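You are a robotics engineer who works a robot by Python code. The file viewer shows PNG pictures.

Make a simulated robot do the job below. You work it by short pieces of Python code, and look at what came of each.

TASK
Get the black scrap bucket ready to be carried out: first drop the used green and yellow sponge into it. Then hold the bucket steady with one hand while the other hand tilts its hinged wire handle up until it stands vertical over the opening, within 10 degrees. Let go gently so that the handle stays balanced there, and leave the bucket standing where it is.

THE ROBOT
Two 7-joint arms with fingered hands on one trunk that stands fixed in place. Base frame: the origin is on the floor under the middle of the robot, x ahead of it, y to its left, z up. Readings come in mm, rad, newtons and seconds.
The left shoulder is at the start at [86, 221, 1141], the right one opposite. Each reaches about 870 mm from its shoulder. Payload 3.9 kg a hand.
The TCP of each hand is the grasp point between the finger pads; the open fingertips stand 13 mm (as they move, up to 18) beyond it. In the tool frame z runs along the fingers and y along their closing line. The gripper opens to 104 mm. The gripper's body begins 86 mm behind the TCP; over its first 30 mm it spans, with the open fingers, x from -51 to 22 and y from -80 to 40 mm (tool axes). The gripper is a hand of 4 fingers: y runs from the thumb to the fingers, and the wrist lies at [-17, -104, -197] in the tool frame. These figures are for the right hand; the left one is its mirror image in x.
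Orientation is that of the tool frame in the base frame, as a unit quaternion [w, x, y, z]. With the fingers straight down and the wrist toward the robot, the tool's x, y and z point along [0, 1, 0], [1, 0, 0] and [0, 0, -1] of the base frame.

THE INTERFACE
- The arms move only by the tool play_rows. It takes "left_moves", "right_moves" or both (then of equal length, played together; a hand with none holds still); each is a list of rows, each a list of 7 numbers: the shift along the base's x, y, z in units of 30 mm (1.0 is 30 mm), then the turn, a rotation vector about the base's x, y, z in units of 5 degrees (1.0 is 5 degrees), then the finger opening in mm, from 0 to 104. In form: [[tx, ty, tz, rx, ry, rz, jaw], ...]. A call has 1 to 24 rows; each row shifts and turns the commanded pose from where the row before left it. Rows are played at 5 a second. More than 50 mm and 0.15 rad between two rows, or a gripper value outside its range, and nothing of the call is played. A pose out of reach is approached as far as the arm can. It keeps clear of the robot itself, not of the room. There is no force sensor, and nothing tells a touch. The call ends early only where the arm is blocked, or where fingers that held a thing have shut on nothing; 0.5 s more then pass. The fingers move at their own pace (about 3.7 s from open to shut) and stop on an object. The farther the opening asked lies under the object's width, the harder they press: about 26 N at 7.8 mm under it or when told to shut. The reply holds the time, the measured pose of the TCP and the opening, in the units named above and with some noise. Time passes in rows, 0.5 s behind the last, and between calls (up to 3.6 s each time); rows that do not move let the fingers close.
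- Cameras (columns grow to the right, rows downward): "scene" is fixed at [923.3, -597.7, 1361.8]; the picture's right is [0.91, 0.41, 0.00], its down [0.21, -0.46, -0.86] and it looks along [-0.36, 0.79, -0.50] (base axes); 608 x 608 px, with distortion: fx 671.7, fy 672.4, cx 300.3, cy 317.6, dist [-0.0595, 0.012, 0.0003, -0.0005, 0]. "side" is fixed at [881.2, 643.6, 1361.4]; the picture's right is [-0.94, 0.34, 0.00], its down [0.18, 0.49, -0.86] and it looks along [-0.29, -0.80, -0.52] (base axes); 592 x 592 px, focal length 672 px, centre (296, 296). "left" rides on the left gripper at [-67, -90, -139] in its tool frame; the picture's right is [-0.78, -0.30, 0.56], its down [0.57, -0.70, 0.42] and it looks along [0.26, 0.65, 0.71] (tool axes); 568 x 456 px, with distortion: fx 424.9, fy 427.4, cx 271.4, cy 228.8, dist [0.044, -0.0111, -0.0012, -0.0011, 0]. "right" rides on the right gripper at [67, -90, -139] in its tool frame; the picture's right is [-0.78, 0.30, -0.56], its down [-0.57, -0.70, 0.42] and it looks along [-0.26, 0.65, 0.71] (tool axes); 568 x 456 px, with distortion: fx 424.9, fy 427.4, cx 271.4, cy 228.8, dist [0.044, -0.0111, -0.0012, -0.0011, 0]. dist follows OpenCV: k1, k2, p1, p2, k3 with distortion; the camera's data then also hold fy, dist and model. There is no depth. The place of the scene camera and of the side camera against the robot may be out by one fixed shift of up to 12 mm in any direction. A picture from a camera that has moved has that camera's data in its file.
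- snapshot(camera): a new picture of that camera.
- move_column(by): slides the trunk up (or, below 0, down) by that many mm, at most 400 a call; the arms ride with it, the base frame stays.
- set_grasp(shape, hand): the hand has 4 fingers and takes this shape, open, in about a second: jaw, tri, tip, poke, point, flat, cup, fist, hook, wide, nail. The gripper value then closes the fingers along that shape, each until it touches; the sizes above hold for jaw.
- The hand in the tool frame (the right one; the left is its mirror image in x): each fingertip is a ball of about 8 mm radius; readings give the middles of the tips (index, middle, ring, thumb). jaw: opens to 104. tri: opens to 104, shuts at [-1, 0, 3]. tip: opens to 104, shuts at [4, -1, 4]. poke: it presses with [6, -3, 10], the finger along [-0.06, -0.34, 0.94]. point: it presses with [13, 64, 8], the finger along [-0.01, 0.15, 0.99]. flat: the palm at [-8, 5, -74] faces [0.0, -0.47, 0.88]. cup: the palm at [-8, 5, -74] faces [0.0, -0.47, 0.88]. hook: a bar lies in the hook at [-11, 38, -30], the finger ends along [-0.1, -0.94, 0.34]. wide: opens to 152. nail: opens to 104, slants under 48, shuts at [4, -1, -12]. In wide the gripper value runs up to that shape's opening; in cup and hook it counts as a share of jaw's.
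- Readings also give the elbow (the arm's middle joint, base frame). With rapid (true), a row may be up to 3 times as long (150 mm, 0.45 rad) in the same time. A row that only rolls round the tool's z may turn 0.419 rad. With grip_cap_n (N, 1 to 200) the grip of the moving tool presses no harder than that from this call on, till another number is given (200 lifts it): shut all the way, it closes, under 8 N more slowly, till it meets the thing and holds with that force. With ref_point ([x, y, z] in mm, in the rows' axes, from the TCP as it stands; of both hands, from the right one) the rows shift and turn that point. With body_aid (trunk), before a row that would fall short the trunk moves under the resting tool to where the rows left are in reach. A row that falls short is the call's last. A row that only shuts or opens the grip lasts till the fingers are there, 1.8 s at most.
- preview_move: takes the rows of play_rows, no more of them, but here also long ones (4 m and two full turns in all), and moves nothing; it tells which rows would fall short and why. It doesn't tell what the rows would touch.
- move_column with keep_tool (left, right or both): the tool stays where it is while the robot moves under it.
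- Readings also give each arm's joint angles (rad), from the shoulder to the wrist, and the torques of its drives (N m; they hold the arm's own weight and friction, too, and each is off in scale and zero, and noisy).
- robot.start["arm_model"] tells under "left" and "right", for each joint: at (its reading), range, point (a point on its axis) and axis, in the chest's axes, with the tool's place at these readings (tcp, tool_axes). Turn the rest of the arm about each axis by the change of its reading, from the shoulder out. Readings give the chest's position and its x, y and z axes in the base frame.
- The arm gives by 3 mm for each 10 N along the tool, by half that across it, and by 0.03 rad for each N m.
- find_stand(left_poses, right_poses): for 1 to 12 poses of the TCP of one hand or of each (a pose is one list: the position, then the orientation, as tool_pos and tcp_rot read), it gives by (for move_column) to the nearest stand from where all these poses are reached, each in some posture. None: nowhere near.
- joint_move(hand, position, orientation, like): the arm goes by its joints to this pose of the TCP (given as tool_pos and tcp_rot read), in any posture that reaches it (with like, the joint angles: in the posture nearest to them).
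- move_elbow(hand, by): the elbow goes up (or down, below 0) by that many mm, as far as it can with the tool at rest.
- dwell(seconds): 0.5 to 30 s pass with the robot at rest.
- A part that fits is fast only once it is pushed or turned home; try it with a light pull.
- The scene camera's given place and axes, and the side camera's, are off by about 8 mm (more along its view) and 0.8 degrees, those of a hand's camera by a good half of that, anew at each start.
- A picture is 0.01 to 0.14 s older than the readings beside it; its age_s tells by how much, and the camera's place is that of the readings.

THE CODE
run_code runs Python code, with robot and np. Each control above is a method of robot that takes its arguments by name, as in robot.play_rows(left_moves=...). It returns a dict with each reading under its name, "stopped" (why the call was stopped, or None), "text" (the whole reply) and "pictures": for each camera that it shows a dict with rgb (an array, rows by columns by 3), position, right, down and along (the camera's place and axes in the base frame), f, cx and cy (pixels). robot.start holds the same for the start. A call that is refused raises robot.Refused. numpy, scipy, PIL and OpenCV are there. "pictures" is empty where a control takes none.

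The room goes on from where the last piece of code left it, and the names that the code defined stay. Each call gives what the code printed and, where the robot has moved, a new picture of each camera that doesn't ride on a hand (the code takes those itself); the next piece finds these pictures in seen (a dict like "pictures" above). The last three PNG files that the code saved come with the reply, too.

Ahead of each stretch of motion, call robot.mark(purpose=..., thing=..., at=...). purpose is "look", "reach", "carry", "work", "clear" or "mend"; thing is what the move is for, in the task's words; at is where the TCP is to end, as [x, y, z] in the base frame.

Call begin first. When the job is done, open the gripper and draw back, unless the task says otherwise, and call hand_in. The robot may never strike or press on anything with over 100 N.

Request:
begin()

```text
The code runs in /workdir/runs/start0.
t: 0.0
left_tool_pos: [550.8, 254.9, 1162.8]
left_tcp_rot: [0.0, 0.707, 0.707, 0.001]
left_grip_width: 103.9
left_shape: jaw
left_fingertips: [[-12.1, 58.9, 3.5], [10.7, 59.8, 3.2], [35.2, 59.7, -0.3], [-0.7, -60.2, 0.9]]
left_joint angles: [0.922, 0.944, -0.112, 2.054, 1.03, -2.009, 0.731]
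left_joint torques: [14.93, 6.68, 5.72, 1.4, -0.82, 0.55, -0.01]
left_elbow: [289.4, 418.0, 1080.2]
right_tool_pos: [562.5, -226.9, 1157.1]
right_tcp_rot: [0.0, 0.707, 0.707, -0.001]
right_grip_width: 103.7
right_shape: jaw
right_fingertips: [[12.8, 59.2, 3.3], [-11.1, 60.8, 3.4], [-35.7, 59.0, -0.2], [-1.0, -59.8, 0.9]]
right_joint angles: [1.03, 1.154, -0.353, 2.058, 1.199, -1.798, 0.878]
right_joint torques: [14.07, 6.12, 7.05, -0.42, -1.15, 0.51, 0.02]
right_elbow: [271.7, -446.5, 1129.5]
trunk travel left (down, up): [-586.0, 354.0]
chest position: [0.3, 0.9, 1133.9]
chest axes: [[1.0, -0.0002, -0.0002], [0.0002, 1.0, 0.0], [0.0002, 0.0, 1.0]]
at 0 s; pictures: scene, side
```

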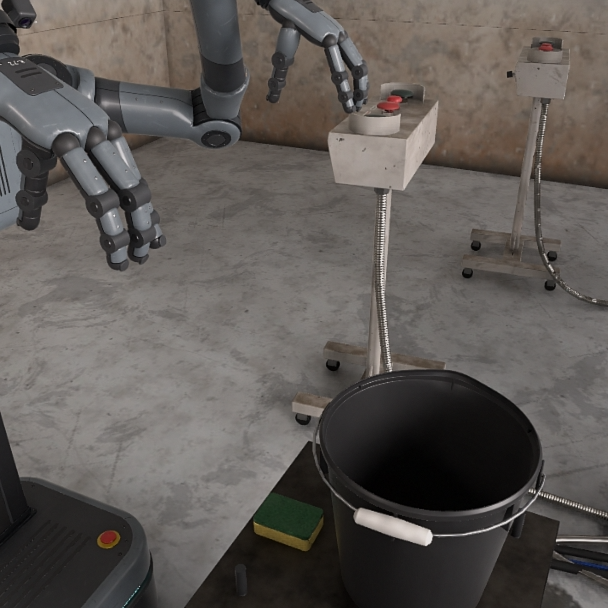

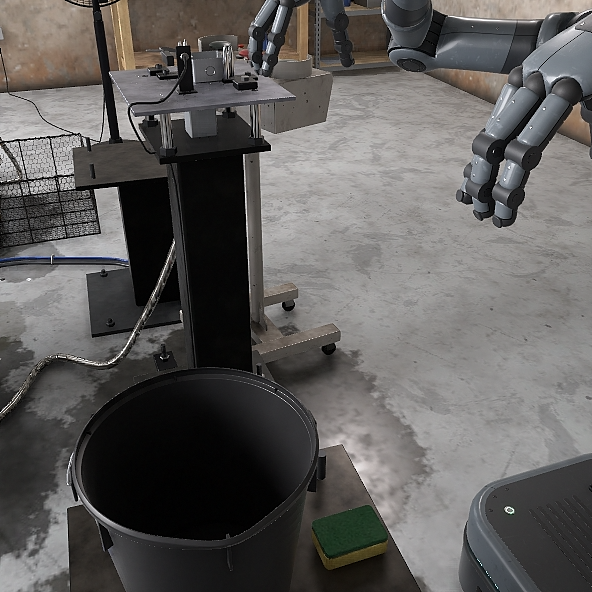

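```python
from PIL import Image
import cv2, json
print(robot.start.keys())
print(robot.start['arm_model'])
P={}
for c in ['scene','side','left','right']:
    r=robot.snapshot(camera=c)
    p=r['pictures'][c]; P[c]=p
    print(c,{k:v for k,v in p.items() if k!='rgb'})
def save(p,name,box=None,s=2):
    im=Image.fromarray(p['rgb'] if isinstance(p,dict) else p)
    if box: im=im.crop(box)
    im=im.resize((int(im.width*s),int(im.height*s)),Image.LANCZOS); im.save(name)
save(P['left'],'l.png');save(P['right'],'r.png')
```

```text
dict_keys(['stopped', 'text', 't', 'left_tool_pos', 'left_tcp_rot', 'left_grip_width', 'left_shape', 'left_fingertips', 'left_joint angles', 'left_joint torques', 'left_elbow', 'right_tool_pos', 'right_tcp_rot', 'right_grip_width', 'right_shape', 'right_fingertips', 'right_joint angles', 'right_joint torques', 'right_elbow', 'trunk travel left (down, up)', 'chest position', 'chest axes', 'pictures', 'arm_model'])
{'left': {'at': [0.92188, 0.94387, -0.11135, 2.0546, 1.02957, -2.00957, 0.73182], 'range': [[-1.15192, 2.96706], [-0.40143, 2.56563], [-2.56563, 2.56563], [0.03491, 2.51327], [-2.86234, 2.86234], [-2.00713, 2.00713], [-3.00197, 3.00197]], 'point': [[69.8, 153.5, 0.1], [86.1, 220.6, 7.9], [141.4, 282.8, -16.8], [289.9, 418.6, -53.8], [346.5, 367.3, 29.5], [444.8, 272.9, 226.9], [477.9, 272.9, 182.9]], 'axis': [[0.0001, -0.9553, -0.2955], [0.6042, -0.2354, 0.7612], [-0.6373, -0.7163, 0.2843], [0.4082, -0.6266, -0.6638], [-0.2823, 0.6049, -0.7446], [-0.5338, -0.7439, -0.402], [-0.6017, 0.0001, 0.7987]], 'slides': [False, False, False, False, False, False, False], 'tcp': [549.2, 256.1, 30.3], 'tool_axes': [[0.0, 1.0, -0.0001], [1.0, 0.0, -0.0001], [-0.0001, -0.0001, -1.0]]}, 'right': {'at': [1.03009, 1.15401, -0.35238, 2.05705, 1.19817, -1.79804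, 0.87825], 'range': [[-1.15192, 2.96706], [-0.40143, 2.56563], [-2.56563, 2.56563], [0.03491, 2.51327], [-2.86234, 2.86234], [-2.00713, 2.00713], [-3.00197, 3.00197]], 'point': [[69.8, -153.5, 0.1], [87.4, -220.1, 9.6], [136.3, -291.3, 0.9], [271.3, -444.9, -2.3], [335.4, -378.9, 63.5], [456.9, -244.4, 220.5], [490.0, -244.4, 176.6]], 'axis': [[-0.0001, -0.9553, 0.2955], [-0.5146, -0.2534, -0.8192], [0.5633, -0.8201, -0.1002], [-0.4291, -0.3941, 0.8127], [0.3609, 0.75, 0.5542], [0.615, -0.6382, 0.4632], [0.6018, 0.0003, -0.7986]], 'slides': [False, False, False, False, False, False, False], 'tcp': [561.3, -227.5, 23.9], 'tool_axes': [[-0.0006, 1.0, -0.0001], [1.0, 0.0006, 0.0], [0.0, -0.0001, -1.0]]}}
scene {'position': array([ 923.3, -597.7, 1361.8]), 'right': array([0.9104, 0.4138, 0.    ]), 'down': array([ 0.2078, -0.4571, -0.8648]), 'along': array([-0.3578,  0.7873, -0.5021]), 'f': 671.7, 'cx': 300.3, 'cy': 317.6, 'fy': 672.4, 'dist': array([-0.0595,  0.012 ,  0.0003, -0.0005,  0.    ]), 'model': 'radial', 'age_s': 0.033}
side {'position': array([ 881.2,  643.6, 1361.4]), 'right': array([-0.9408,  0.3389,  0.    ]), 'down': array([ 0.1756,  0.4873, -0.8554]), 'along': array([-0.2899, -0.8048, -0.518 ]), 'f': 671.7, 'cx': 296.0, 'cy': 296.0, 'age_s': 0.033}
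left {'position': array([ 460.2,  189.2, 1302.7]), 'right': array([-0.2967, -0.7757, -0.5571]), 'down': array([-0.7018,  0.5726, -0.4238]), 'along': array([ 0.6477,  0.2652, -0.7142]), 'f': 424.9, 'cx': 271.4, 'cy': 228.8, 'fy': 427.4, 'dist': array([ 0.044 , -0.0111, -0.0012, -0.0011,  0.    ]), 'model': 'radial', 'age_s': 0.048}
right {'position': array([ 472.1, -161.6, 1295.9]), 'right': array([ 0.2951, -0.7761,  0.5573]), 'down': array([-0.7022, -0.5717, -0.4243]), 'along': array([ 0.6479, -0.2662, -0.7137]), 'f': 424.9, 'cx': 271.4, 'cy': 228.8, 'fy': 427.4, 'dist': array([ 0.044 , -0.0111, -0.0012, -0.0011,  0.    ]), 'model': 'radial', 'age_s': 0.045}
at 0 s; pictures: l.png, r.png
```

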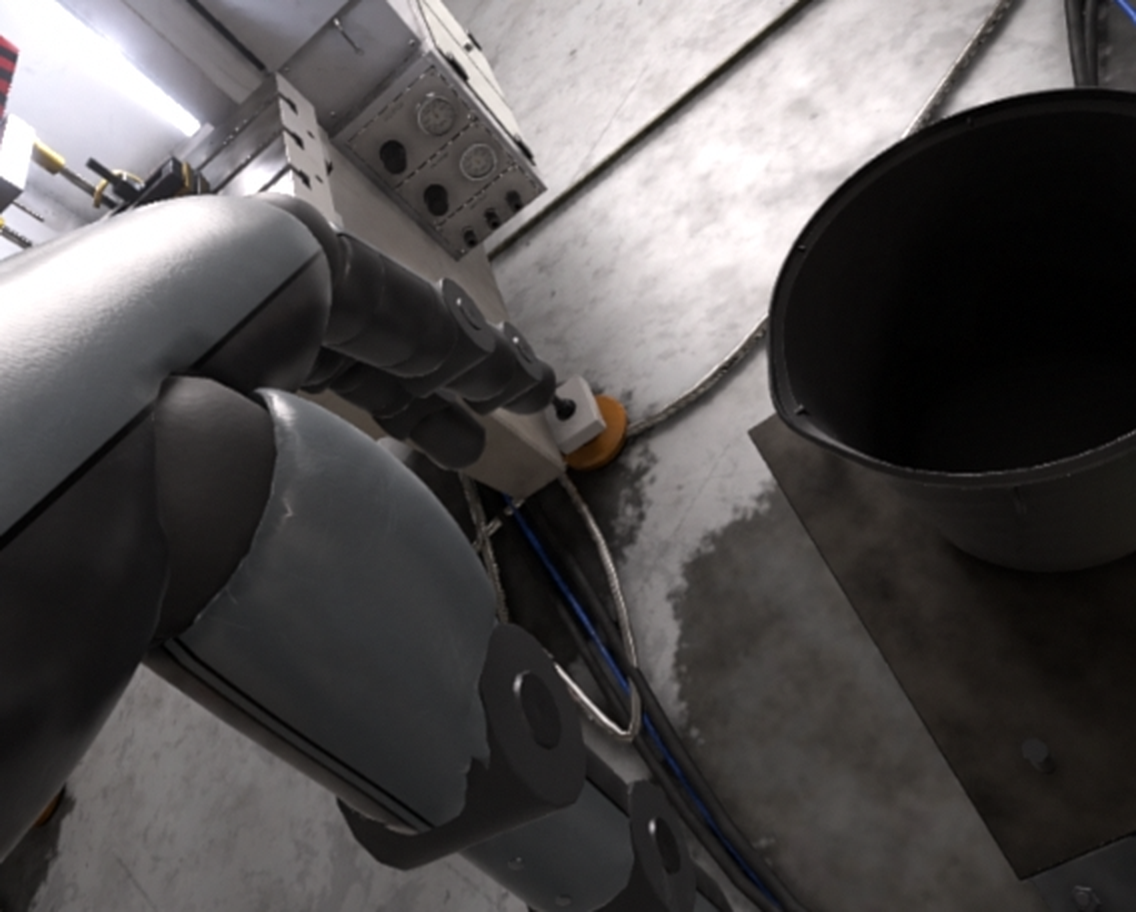

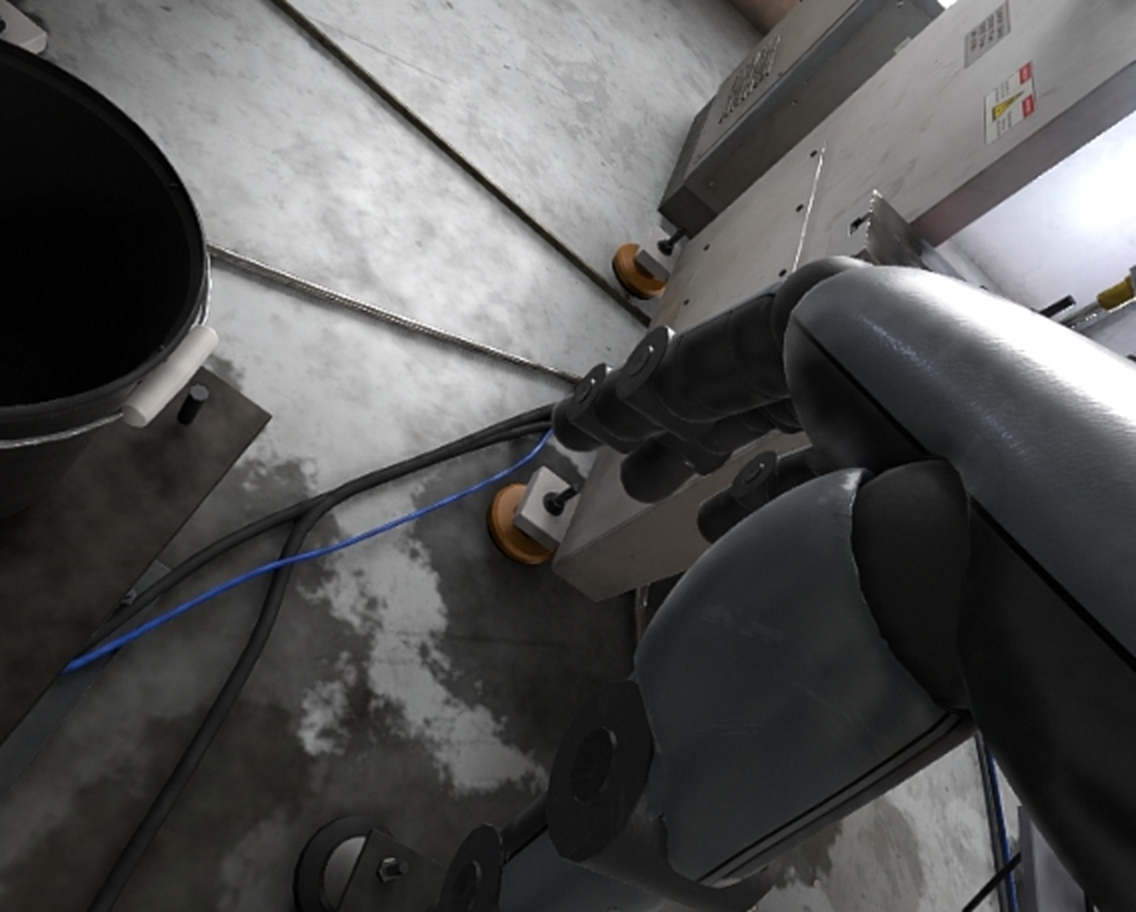

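```python
def gam(p,g=0.55):
    a=p['rgb'] if isinstance(p,dict) else p
    return (255*(a/255.)**g).astype(np.uint8)
save(gam(P['scene']),'a.png',(290,350,570,608),4)
save(gam(P['side']),'b.png',(50,345,350,592),4)
save(gam(P['scene']),'c.png',(180,420,370,608),5)
```

```text
at 0 s; pictures: a.png, b.png, c.png
```

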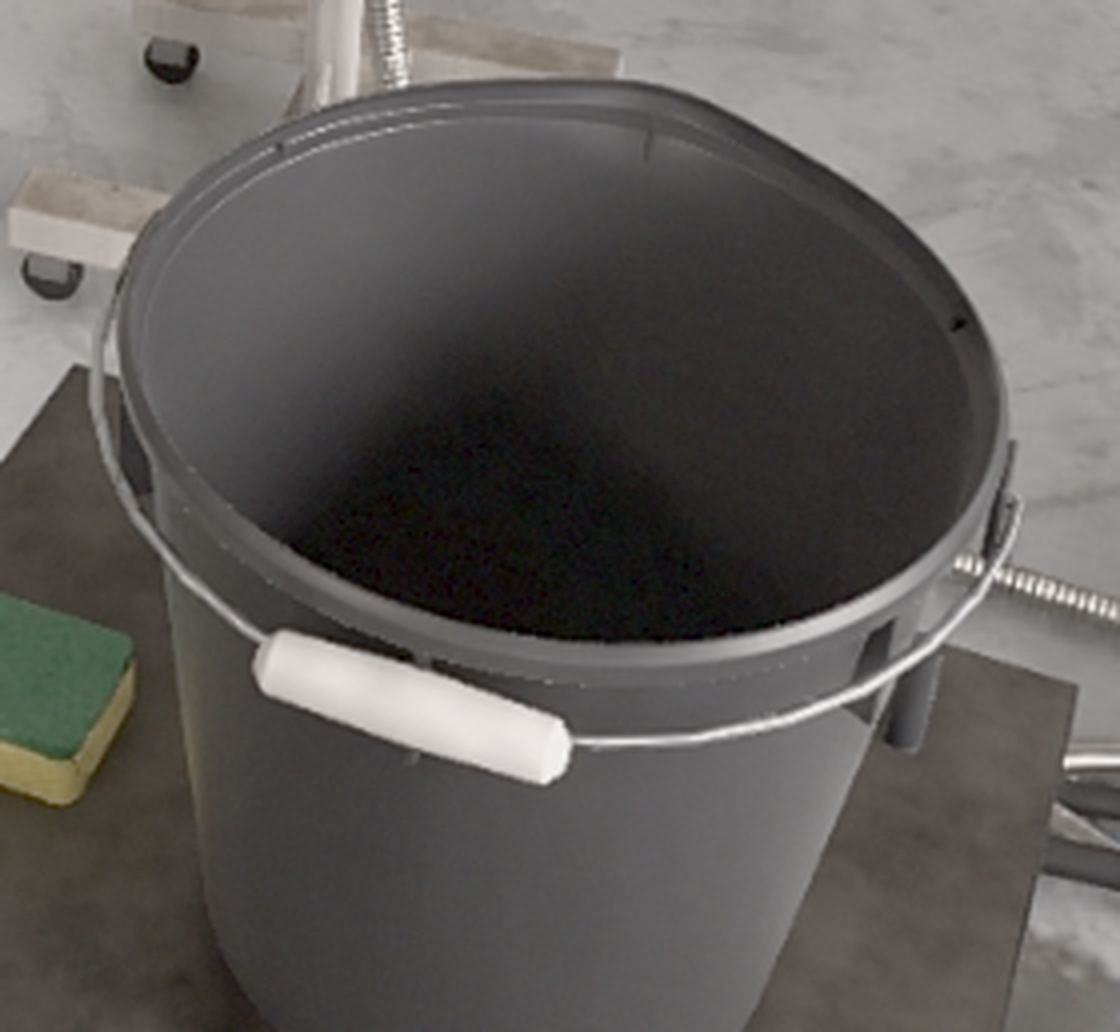

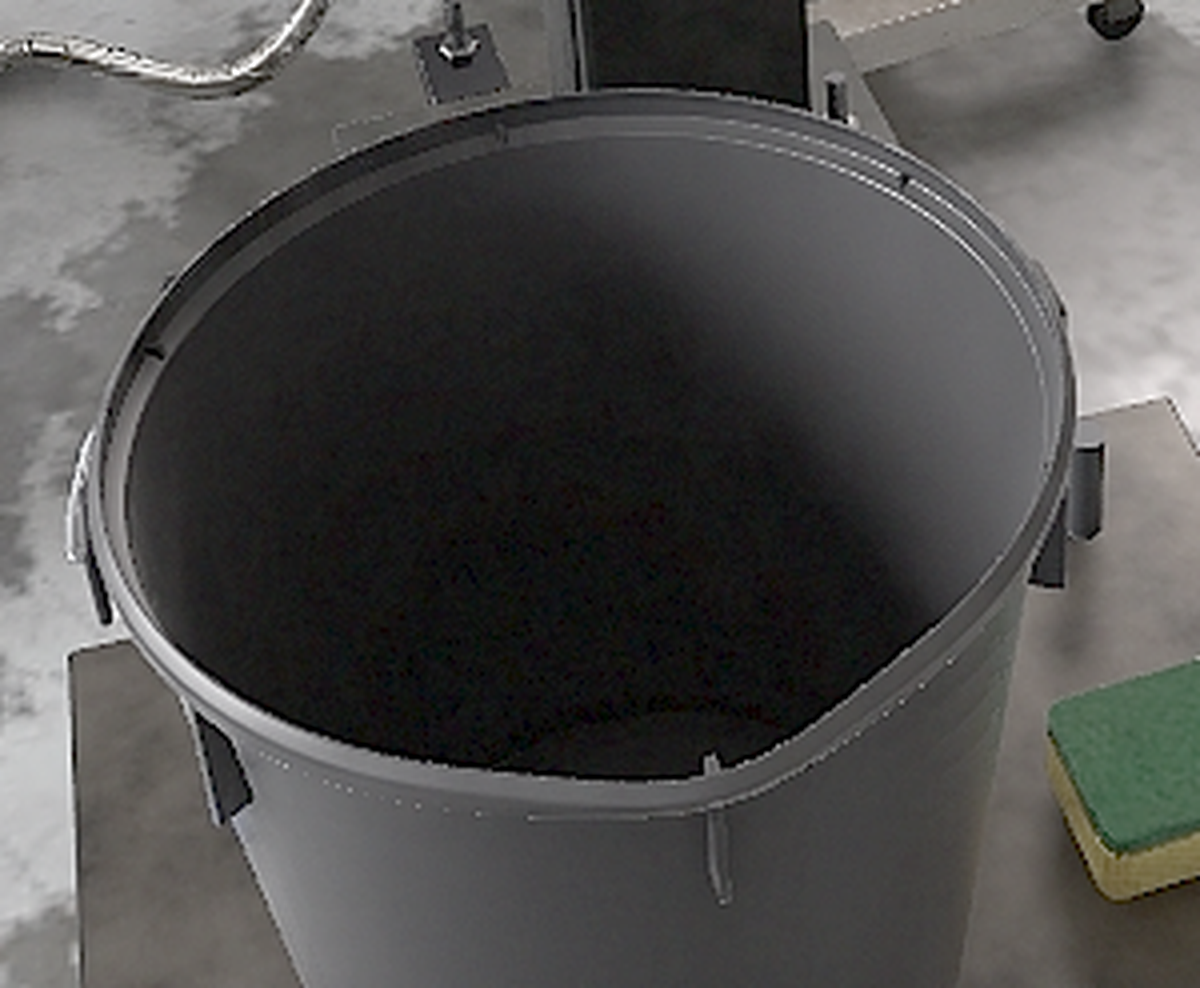

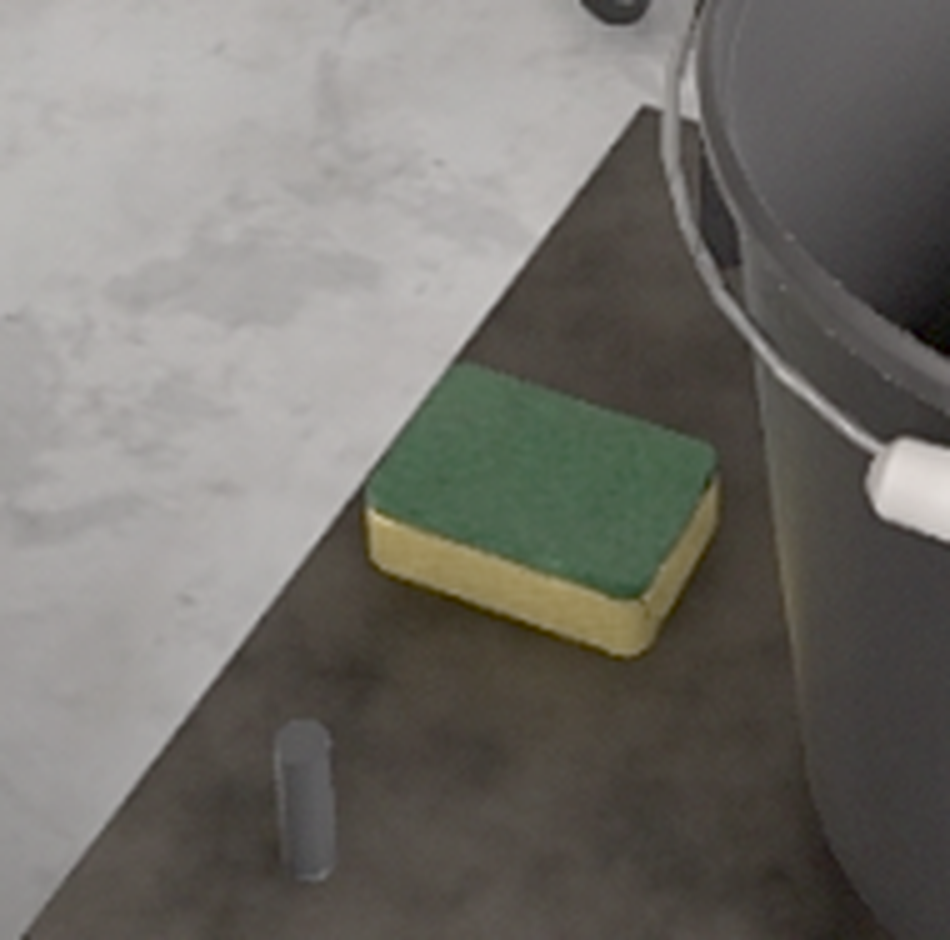

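```python
def K(p): return np.array([[p['f'],0,p['cx']],[0,p.get('fy',p['f']),p['cy']],[0,0,1.]])
def D(p): return np.array(p.get('dist',np.zeros(5)),float)
def Rm(p):
    R=np.array([p['right'],p['down'],p['along']],float)
    u,s,v=np.linalg.svd(R); return u@v
def ray(p,uv):
    n=cv2.undistortPoints(np.array([[uv]],float),K(p),D(p))[0,0]
    d=Rm(p).T@np.array([n[0],n[1],1]); return np.array(p['position'],float),d/np.linalg.norm(d)
def proj(p,X):
    X=np.atleast_2d(np.array(X,float)); Xc=(X-p['position'])@Rm(p).T
    return cv2.projectPoints(Xc,np.zeros(3),np.zeros(3),K(p),D(p))[0][:,0]
def tri(obs):
    A=np.zeros((3,3));b=np.zeros(3);rs=[ray(p,uv) for p,uv in obs]
    for o,d in rs:
        M=np.eye(3)-np.outer(d,d);A+=M;b+=M@o
    X=np.linalg.solve(A,b)
    return X.round(1),[round(float(np.linalg.norm(np.cross(X-o,d))),1) for o,d in rs]
def onz(p,uv,z):
    o,d=ray(p,uv); return o+d*(z-o[2])/d[2]
save(gam(P['side']),'a.png',(270,420,450,592),6)
save(gam(P['left']),'b.png',(358,20,568,456),3)
save(gam(P['right']),'c.png',(0,0,180,400),3)
```

```text
at 0 s; pictures: a.png, b.png, c.png
```

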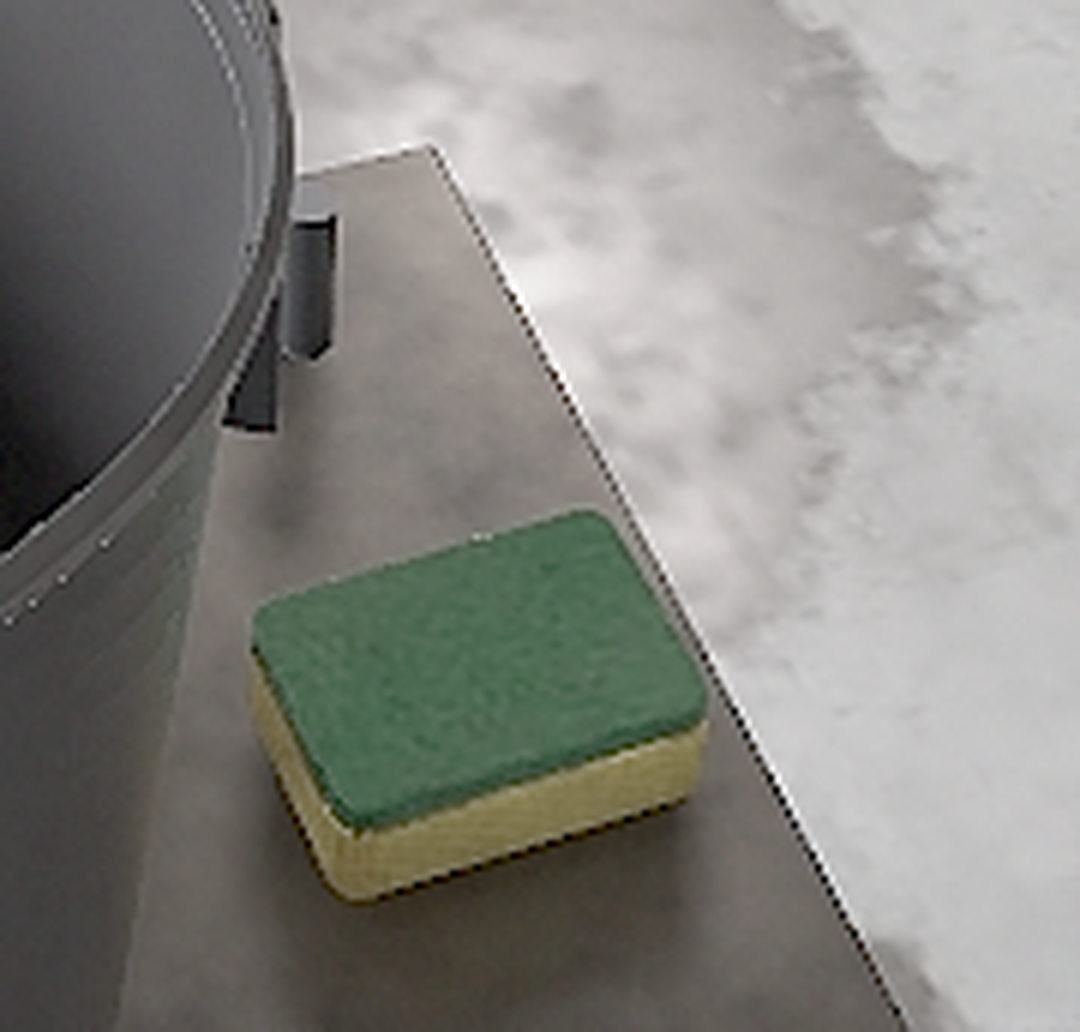

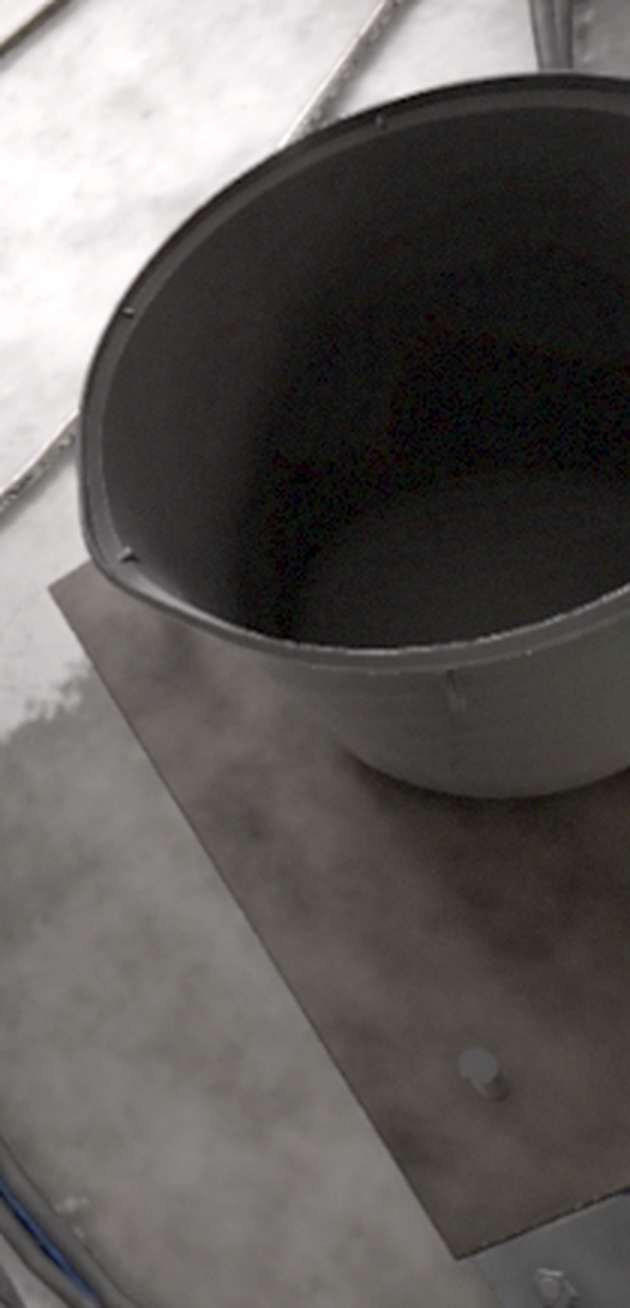

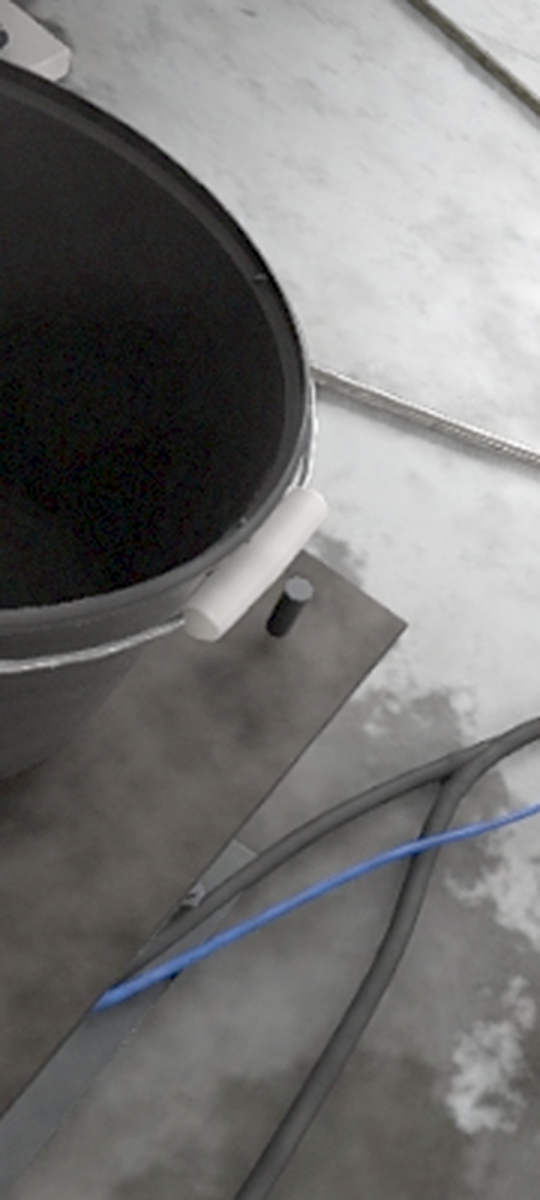

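```python
S,Sd,L,R_=P['scene'],P['side'],P['left'],P['right']
def c(box,s,x,y): return (box[0]+x/s-.5,box[1]+y/s-.5)
sa=lambda x,y:c((290,350),4,x,y); sc=lambda x,y:c((180,420),5,x,y)
db=lambda x,y:c((50,345),4,x,y); da=lambda x,y:c((270,420),6,x,y)
lb=lambda x,y:c((358,20),3,x,y); rc=lambda x,y:c((0,0),3,x,y)
obs={
'tNL':[('scene',sc(645,105)),('left',lb(457,1258))],
'tFL':[('scene',sa(1077,686)),('left',lb(49,589))],
'tFR':[('side',db(68,655)),('right',rc(406,625))],
'sp_nl':[('scene',sc(462,358)),('side',da(718,695))],
'sp_fl':[('scene',sc(724,447)),('side',da(350,820))],
'sp_fr':[('scene',sc(635,592)),('side',da(243,610))],
'sp_nr':[('scene',sc(360,492)),('side',da(598,503))],
'pin1':[('scene',sc(303,742)),('side',da(312,202))],
'pin1b':[('scene',sc(308,865)),('side',da(306,345))],
'gripN':[('scene',sa(265,661)),('right',rc(203,625))],
'gripF':[('scene',sa(556,751)),('right',rc(313,503))],
'spoutrib':[('scene',sa(650,130)),('side',db(711,757)),('left',lb(126,553))],
'rib30':[('scene',sa(958,323)),('left',lb(128,312))],
'rib-30':[('side',db(153,350)),('left',lb(381,121)),('right',rc(259,277))],
'rib-90':[('side',db(502,132)),('right',rc(243,521))],
}
for k,o in obs.items(): print(k,tri([(P[a],b) for a,b in o]))
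```

```text
tNL (array([548.8, 258.7, 562.8]), [1.4, 1.4])
tFL (array([987.5, 243. , 564.5]), [0.6, 0.6])
tFR (array([ 973.9, -151.8,  546.7]), [3.4, 3.4])
sp_nl (array([552.1,  97.4, 589.3]), [6.1, 6.1])
sp_fl (array([643.4,  97.8, 587.1]), [4.9, 4.9])
sp_fr (array([643.3,  33.8, 586.6]), [3.3, 3.3])
sp_nr (array([550.9,  34.2, 587.9]), [3.8, 3.8])
pin1 (array([587. , -67.7, 605.9]), [4.8, 4.8])
pin1b (array([586.8, -68.4, 553.7]), [4.1, 4.1])
gripN (array([756.8, -90.9, 798.4]), [4.2, 4.2])
gripF (array([838.9, -89.9, 797.7]), [5.2, 5.2])
spoutrib (array([798.1, 191.5, 811.2]), [1.7, 6.6, 5.7])
rib30 (array([915.5, 121. , 816. ]), [0.9, 0.9])
rib-30 (array([915. , -11.9, 808.8]), [5.9, 6.4, 2.1])
rib-90 (array([795.3, -78.3, 807.6]), [3.4, 3.4])
at 0 s; pictures: none, as the robot has not moved
```

```python
from scipy.spatial.transform import Rotation as Rot
from PIL import ImageDraw
def q2R(q): return Rot.from_quat([q[1],q[2],q[3],q[0]]).as_matrix()
def R2q(R):
    q=Rot.from_matrix(R).as_quat(); return [float(q[3]),float(q[0]),float(q[1]),float(q[2])]
def tips(r,h):
    return np.array(r[h+'_tool_pos'])+np.array(r[h+'_fingertips'])@q2R(r[h+'_tcp_rot']).T
def over(p,name,box,s,pts=None,rad=0,lines=None,g=0.6):
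    im=Image.fromarray(gam(p,g)).crop(box); im=im.resize((int(im.width*s),int(im.height*s)),Image.BICUBIC)
    d=ImageDraw.Draw(im)
    f=lambda X:(proj(p,X)+.5-np.array(box[:2]))*s
    if pts is not None:
        for X in pts:
            u=f(X)[0]; z=(np.array(X)-p['position'])@p['along']; r=max(rad*p['f']/z*s,2)
            d.ellipse([u[0]-r,u[1]-r,u[0]+r,u[1]+r],outline=(255,0,0))
    if lines is not None:
        for l in lines:
            d.line([tuple(u) for u in f(l)],fill=(0,255,0),width=1)
    if name: im.save(name)
    return im
st=robot.start
T=np.vstack([tips(st,'left'),tips(st,'right')]);print(T.round(1))
def cat(ims,name):
    W=sum(i.width for i in ims);H=max(i.height for i in ims);o=Image.new('RGB',(W,H));x=0
    for i in ims:o.paste(i,(x,0));x+=i.width
    o.save(name)
cat([over(S,None,(0,170,180,290),5,T,8),over(S,None,(255,20,385,140),5,T,8)],'a.png')
cat([over(Sd,None,(235,0,375,120),5,T,8),over(Sd,None,(440,130,560,250),5,T,8)],'b.png')
```

```text
[[ 609.7  242.8 1159.4]
 [ 610.6  265.6 1159.7]
 [ 610.5  290.1 1163.2]
 [ 490.6  254.2 1161.8]
 [ 621.7 -214.1 1153.7]
 [ 623.3 -238.  1153.6]
 [ 621.5 -262.6 1157.3]
 [ 502.7 -227.9 1156.3]]
at 0 s; pictures: a.png, b.png
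```

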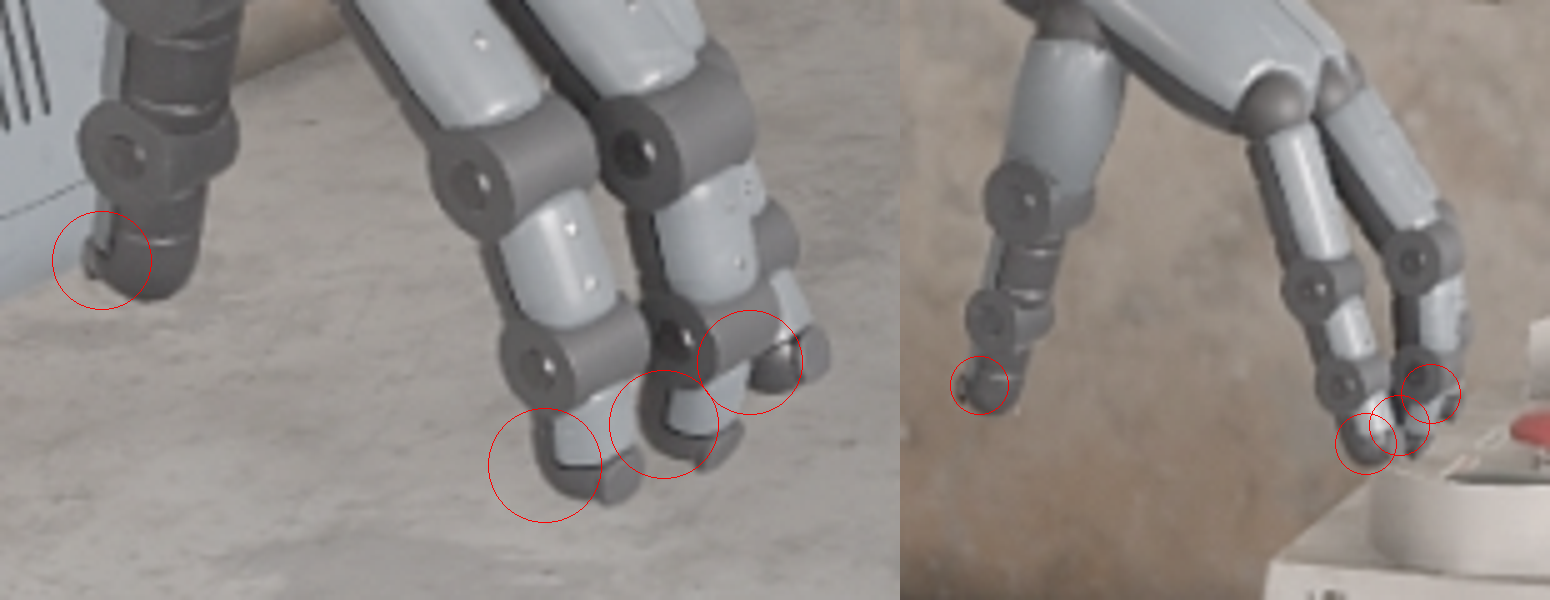

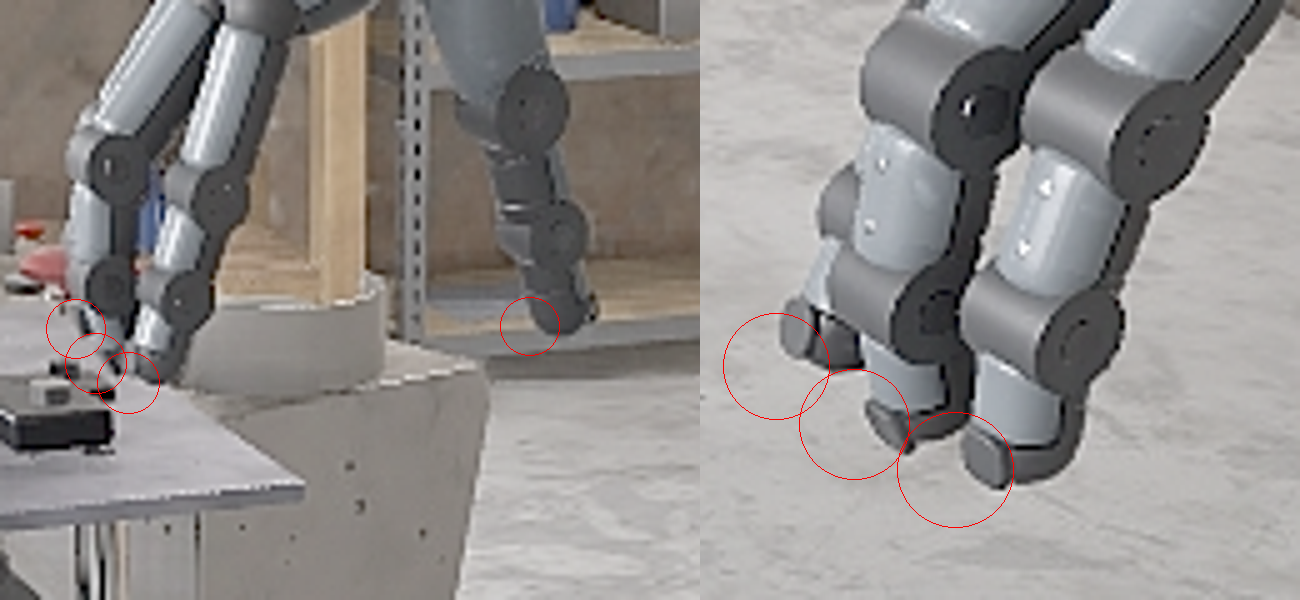

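```python
from scipy.optimize import least_squares
known=[('scene',T[7],c((0,170),5,150,252)),('scene',T[6],c((0,170),5,588,448)),('scene',T[5],c((0,170),5,692,408)),
('scene',T[3],c((255,20),5,95,388)),('scene',T[0],c((255,20),5,466,437)),
('side',T[7],c((235,0),5,560,307)),('side',T[4],c((235,0),5,157,357)),('side',T[2],c((440,130),5,325,428)),('side',T[1],c((440,130),5,220,388))]
cams=['scene','side','left','right']
def adj(p,x):
    q=dict(p);R=Rm(p); q['position']=np.array(p['position'])+R.T@x[:3]
    R2=Rot.from_rotvec(np.radians(x[3:6])).as_matrix()@R
    q['right'],q['down'],q['along']=R2; return q
PIC={k:(k,P[k]) for k in cams}
def BA(obs,known,extra=None):
    names=list(obs)
    X0=np.array([tri([(PIC[a][1],b) for a,b in obs[k]])[0] for k in names])
    def res(v):
        cx={k:v[6*i:6*i+6] for i,k in enumerate(cams)}
        Q={k:adj(p,cx[cn]) for k,(cn,p) in PIC.items()}
        X=dict(zip(names,v[24:].reshape(-1,3)));r=[]
        for k in cams:
            s=(7,.5) if k in('scene','side') else (3,.3)
            r+=list(cx[k][:3]/s[0])+list(cx[k][3:]/s[1])
        for k in names:
            for a,b in obs[k]: r+=list((proj(Q[a],X[k])[0]-b)/0.7)
        for a,Y,b in known: r+=list((proj(Q[a],Y)[0]-b)/1.2)
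        if extra: r+=extra(X,Q)
        return np.array(r)
    s=least_squares(res,np.r_[np.zeros(24),X0.ravel()],loss='soft_l1',f_scale=2)
    v=s.x; return {k:v[6*i:6*i+6] for i,k in enumerate(cams)},dict(zip(names,v[24:].reshape(-1,3))),s
def extra(X,Q):
    r=[(X['tNL'][2]-X['tFL'][2]),(X['tFR'][2]-X['tFL'][2]),(X['pin1b'][2]-X['tFL'][2])/2]
    r+=[(X[k][2]-X['sp_nl'][2]) for k in('sp_fl','sp_fr','sp_nr')]
    r+=[(X[k][2]-X['rib30'][2])/1.5 for k in('rib-30','rib-90','spoutrib')]
    r+=[X['gripN'][2]-X['gripF'][2]]
    return r
CX,X,s=BA(obs,known,extra)
print(s.cost)
for k in CX: print(k,CX[k].round(2))
for k in X: print(k,X[k].round(1))
Q={k:adj(P[k],CX[k]) for k in cams}
print(onz(Q['side'],da(432,146),X['tNL'][2]))
```

```text
15.784859544666958
scene [ -0.38   2.75 -14.53   0.12   0.13  -0.02]
side [-7.21  4.6   5.02 -0.05  0.13 -0.29]
left [ 1.69  2.1   2.27  0.34  0.04 -0.09]
right [-0.72 -1.43 -0.33 -0.14  0.01 -0.05]
tNL [544.9 262.5 547.6]
tFL [992.1 248.5 547.4]
tFR [ 980.2 -150.4  547.5]
sp_nl [555.6  89.3 580.9]
sp_fl [648.3  90.3 580.7]
sp_fr [648.3  25.9 580.4]
sp_nr [555.1  26.  580.8]
pin1 [591.2 -76.5 598.7]
pin1b [591.1 -77.5 546.4]
gripN [759.8 -90.3 790.2]
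gripF [843.6 -89.1 790. ]
spoutrib [801.5 190.6 804.8]
rib30 [918.6 123.8 805.2]
rib-30 [919.3 -10.1 805.1]
rib-90 [802.1 -76.6 805.7]
[ 530.63493252 -133.89316433  547.59327237]
at 0 s; pictures: none, as the robot has not moved
```

```python
def circ(cx,cy,z,r,a0=0,a1=360,n=180):
    a=np.radians(np.linspace(a0,a1,n)); return np.c_[cx+r*np.cos(a),cy+r*np.sin(a),np.full(n,z)]
over(Q['scene'],'a.png',(290,350,570,608),4.5,lines=[circ(802,57,808,140)])
over(Q['side'],'b.png',(50,345,350,592),4.5,lines=[circ(802,57,808,140)])
cat([over(Q['scene'],None,(300,390,360,480),8),over(Q['scene'],None,(510,440,570,530),8),over(Q['side'],None,(55,430,105,520),8),over(Q['side'],None,(290,390,340,480),8)],'c.png')
for uv in [(580,744),(700,739),(800,717),(870,684),(930,645),(980,590),(1010,535),(1018,500),(245,630),(190,585),(130,505),(98,410),(100,340),(120,285)]:
    Y=onz(Q['scene'],sa(*uv),790); print(uv,Y.round(1),np.hypot(Y[0]-802,Y[1]-57).round(1))
print(tri([(Q['scene'],sa(1016,497)),(Q['side'],db(72,558))]))
```

```text
(580, 744) [849.5 -83.2 790. ] 148.1
(700, 739) [879.4 -68.1 790. ] 147.1
(800, 717) [903.3 -48.9 790. ] 146.6
(870, 684) [919.1 -28.8 790. ] 145.1
(930, 645) [932.4  -6.8 790. ] 145.2
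(980, 590) [942.5  21.3 790. ] 145.0
(1010, 535) [947.6  48.4 790. ] 145.9
(1018, 500) [947.8  64.9 790. ] 146.1
(245, 630) [750.1 -81.4 790. ] 147.8
(190, 585) [729.  -71.4 790. ] 147.7
(130, 505) [699.9 -47.9 790. ] 146.4
(98, 410) [673.9 -12.6 790. ] 145.8
(100, 340) [660.9  18.9 790. ] 146.2
(120, 285) [655.7  47.8 790. ] 146.6
(array([947.6,  58.3, 796.6]), [0.7, 0.7])
at 0 s; pictures: a.png, b.png, c.png
```

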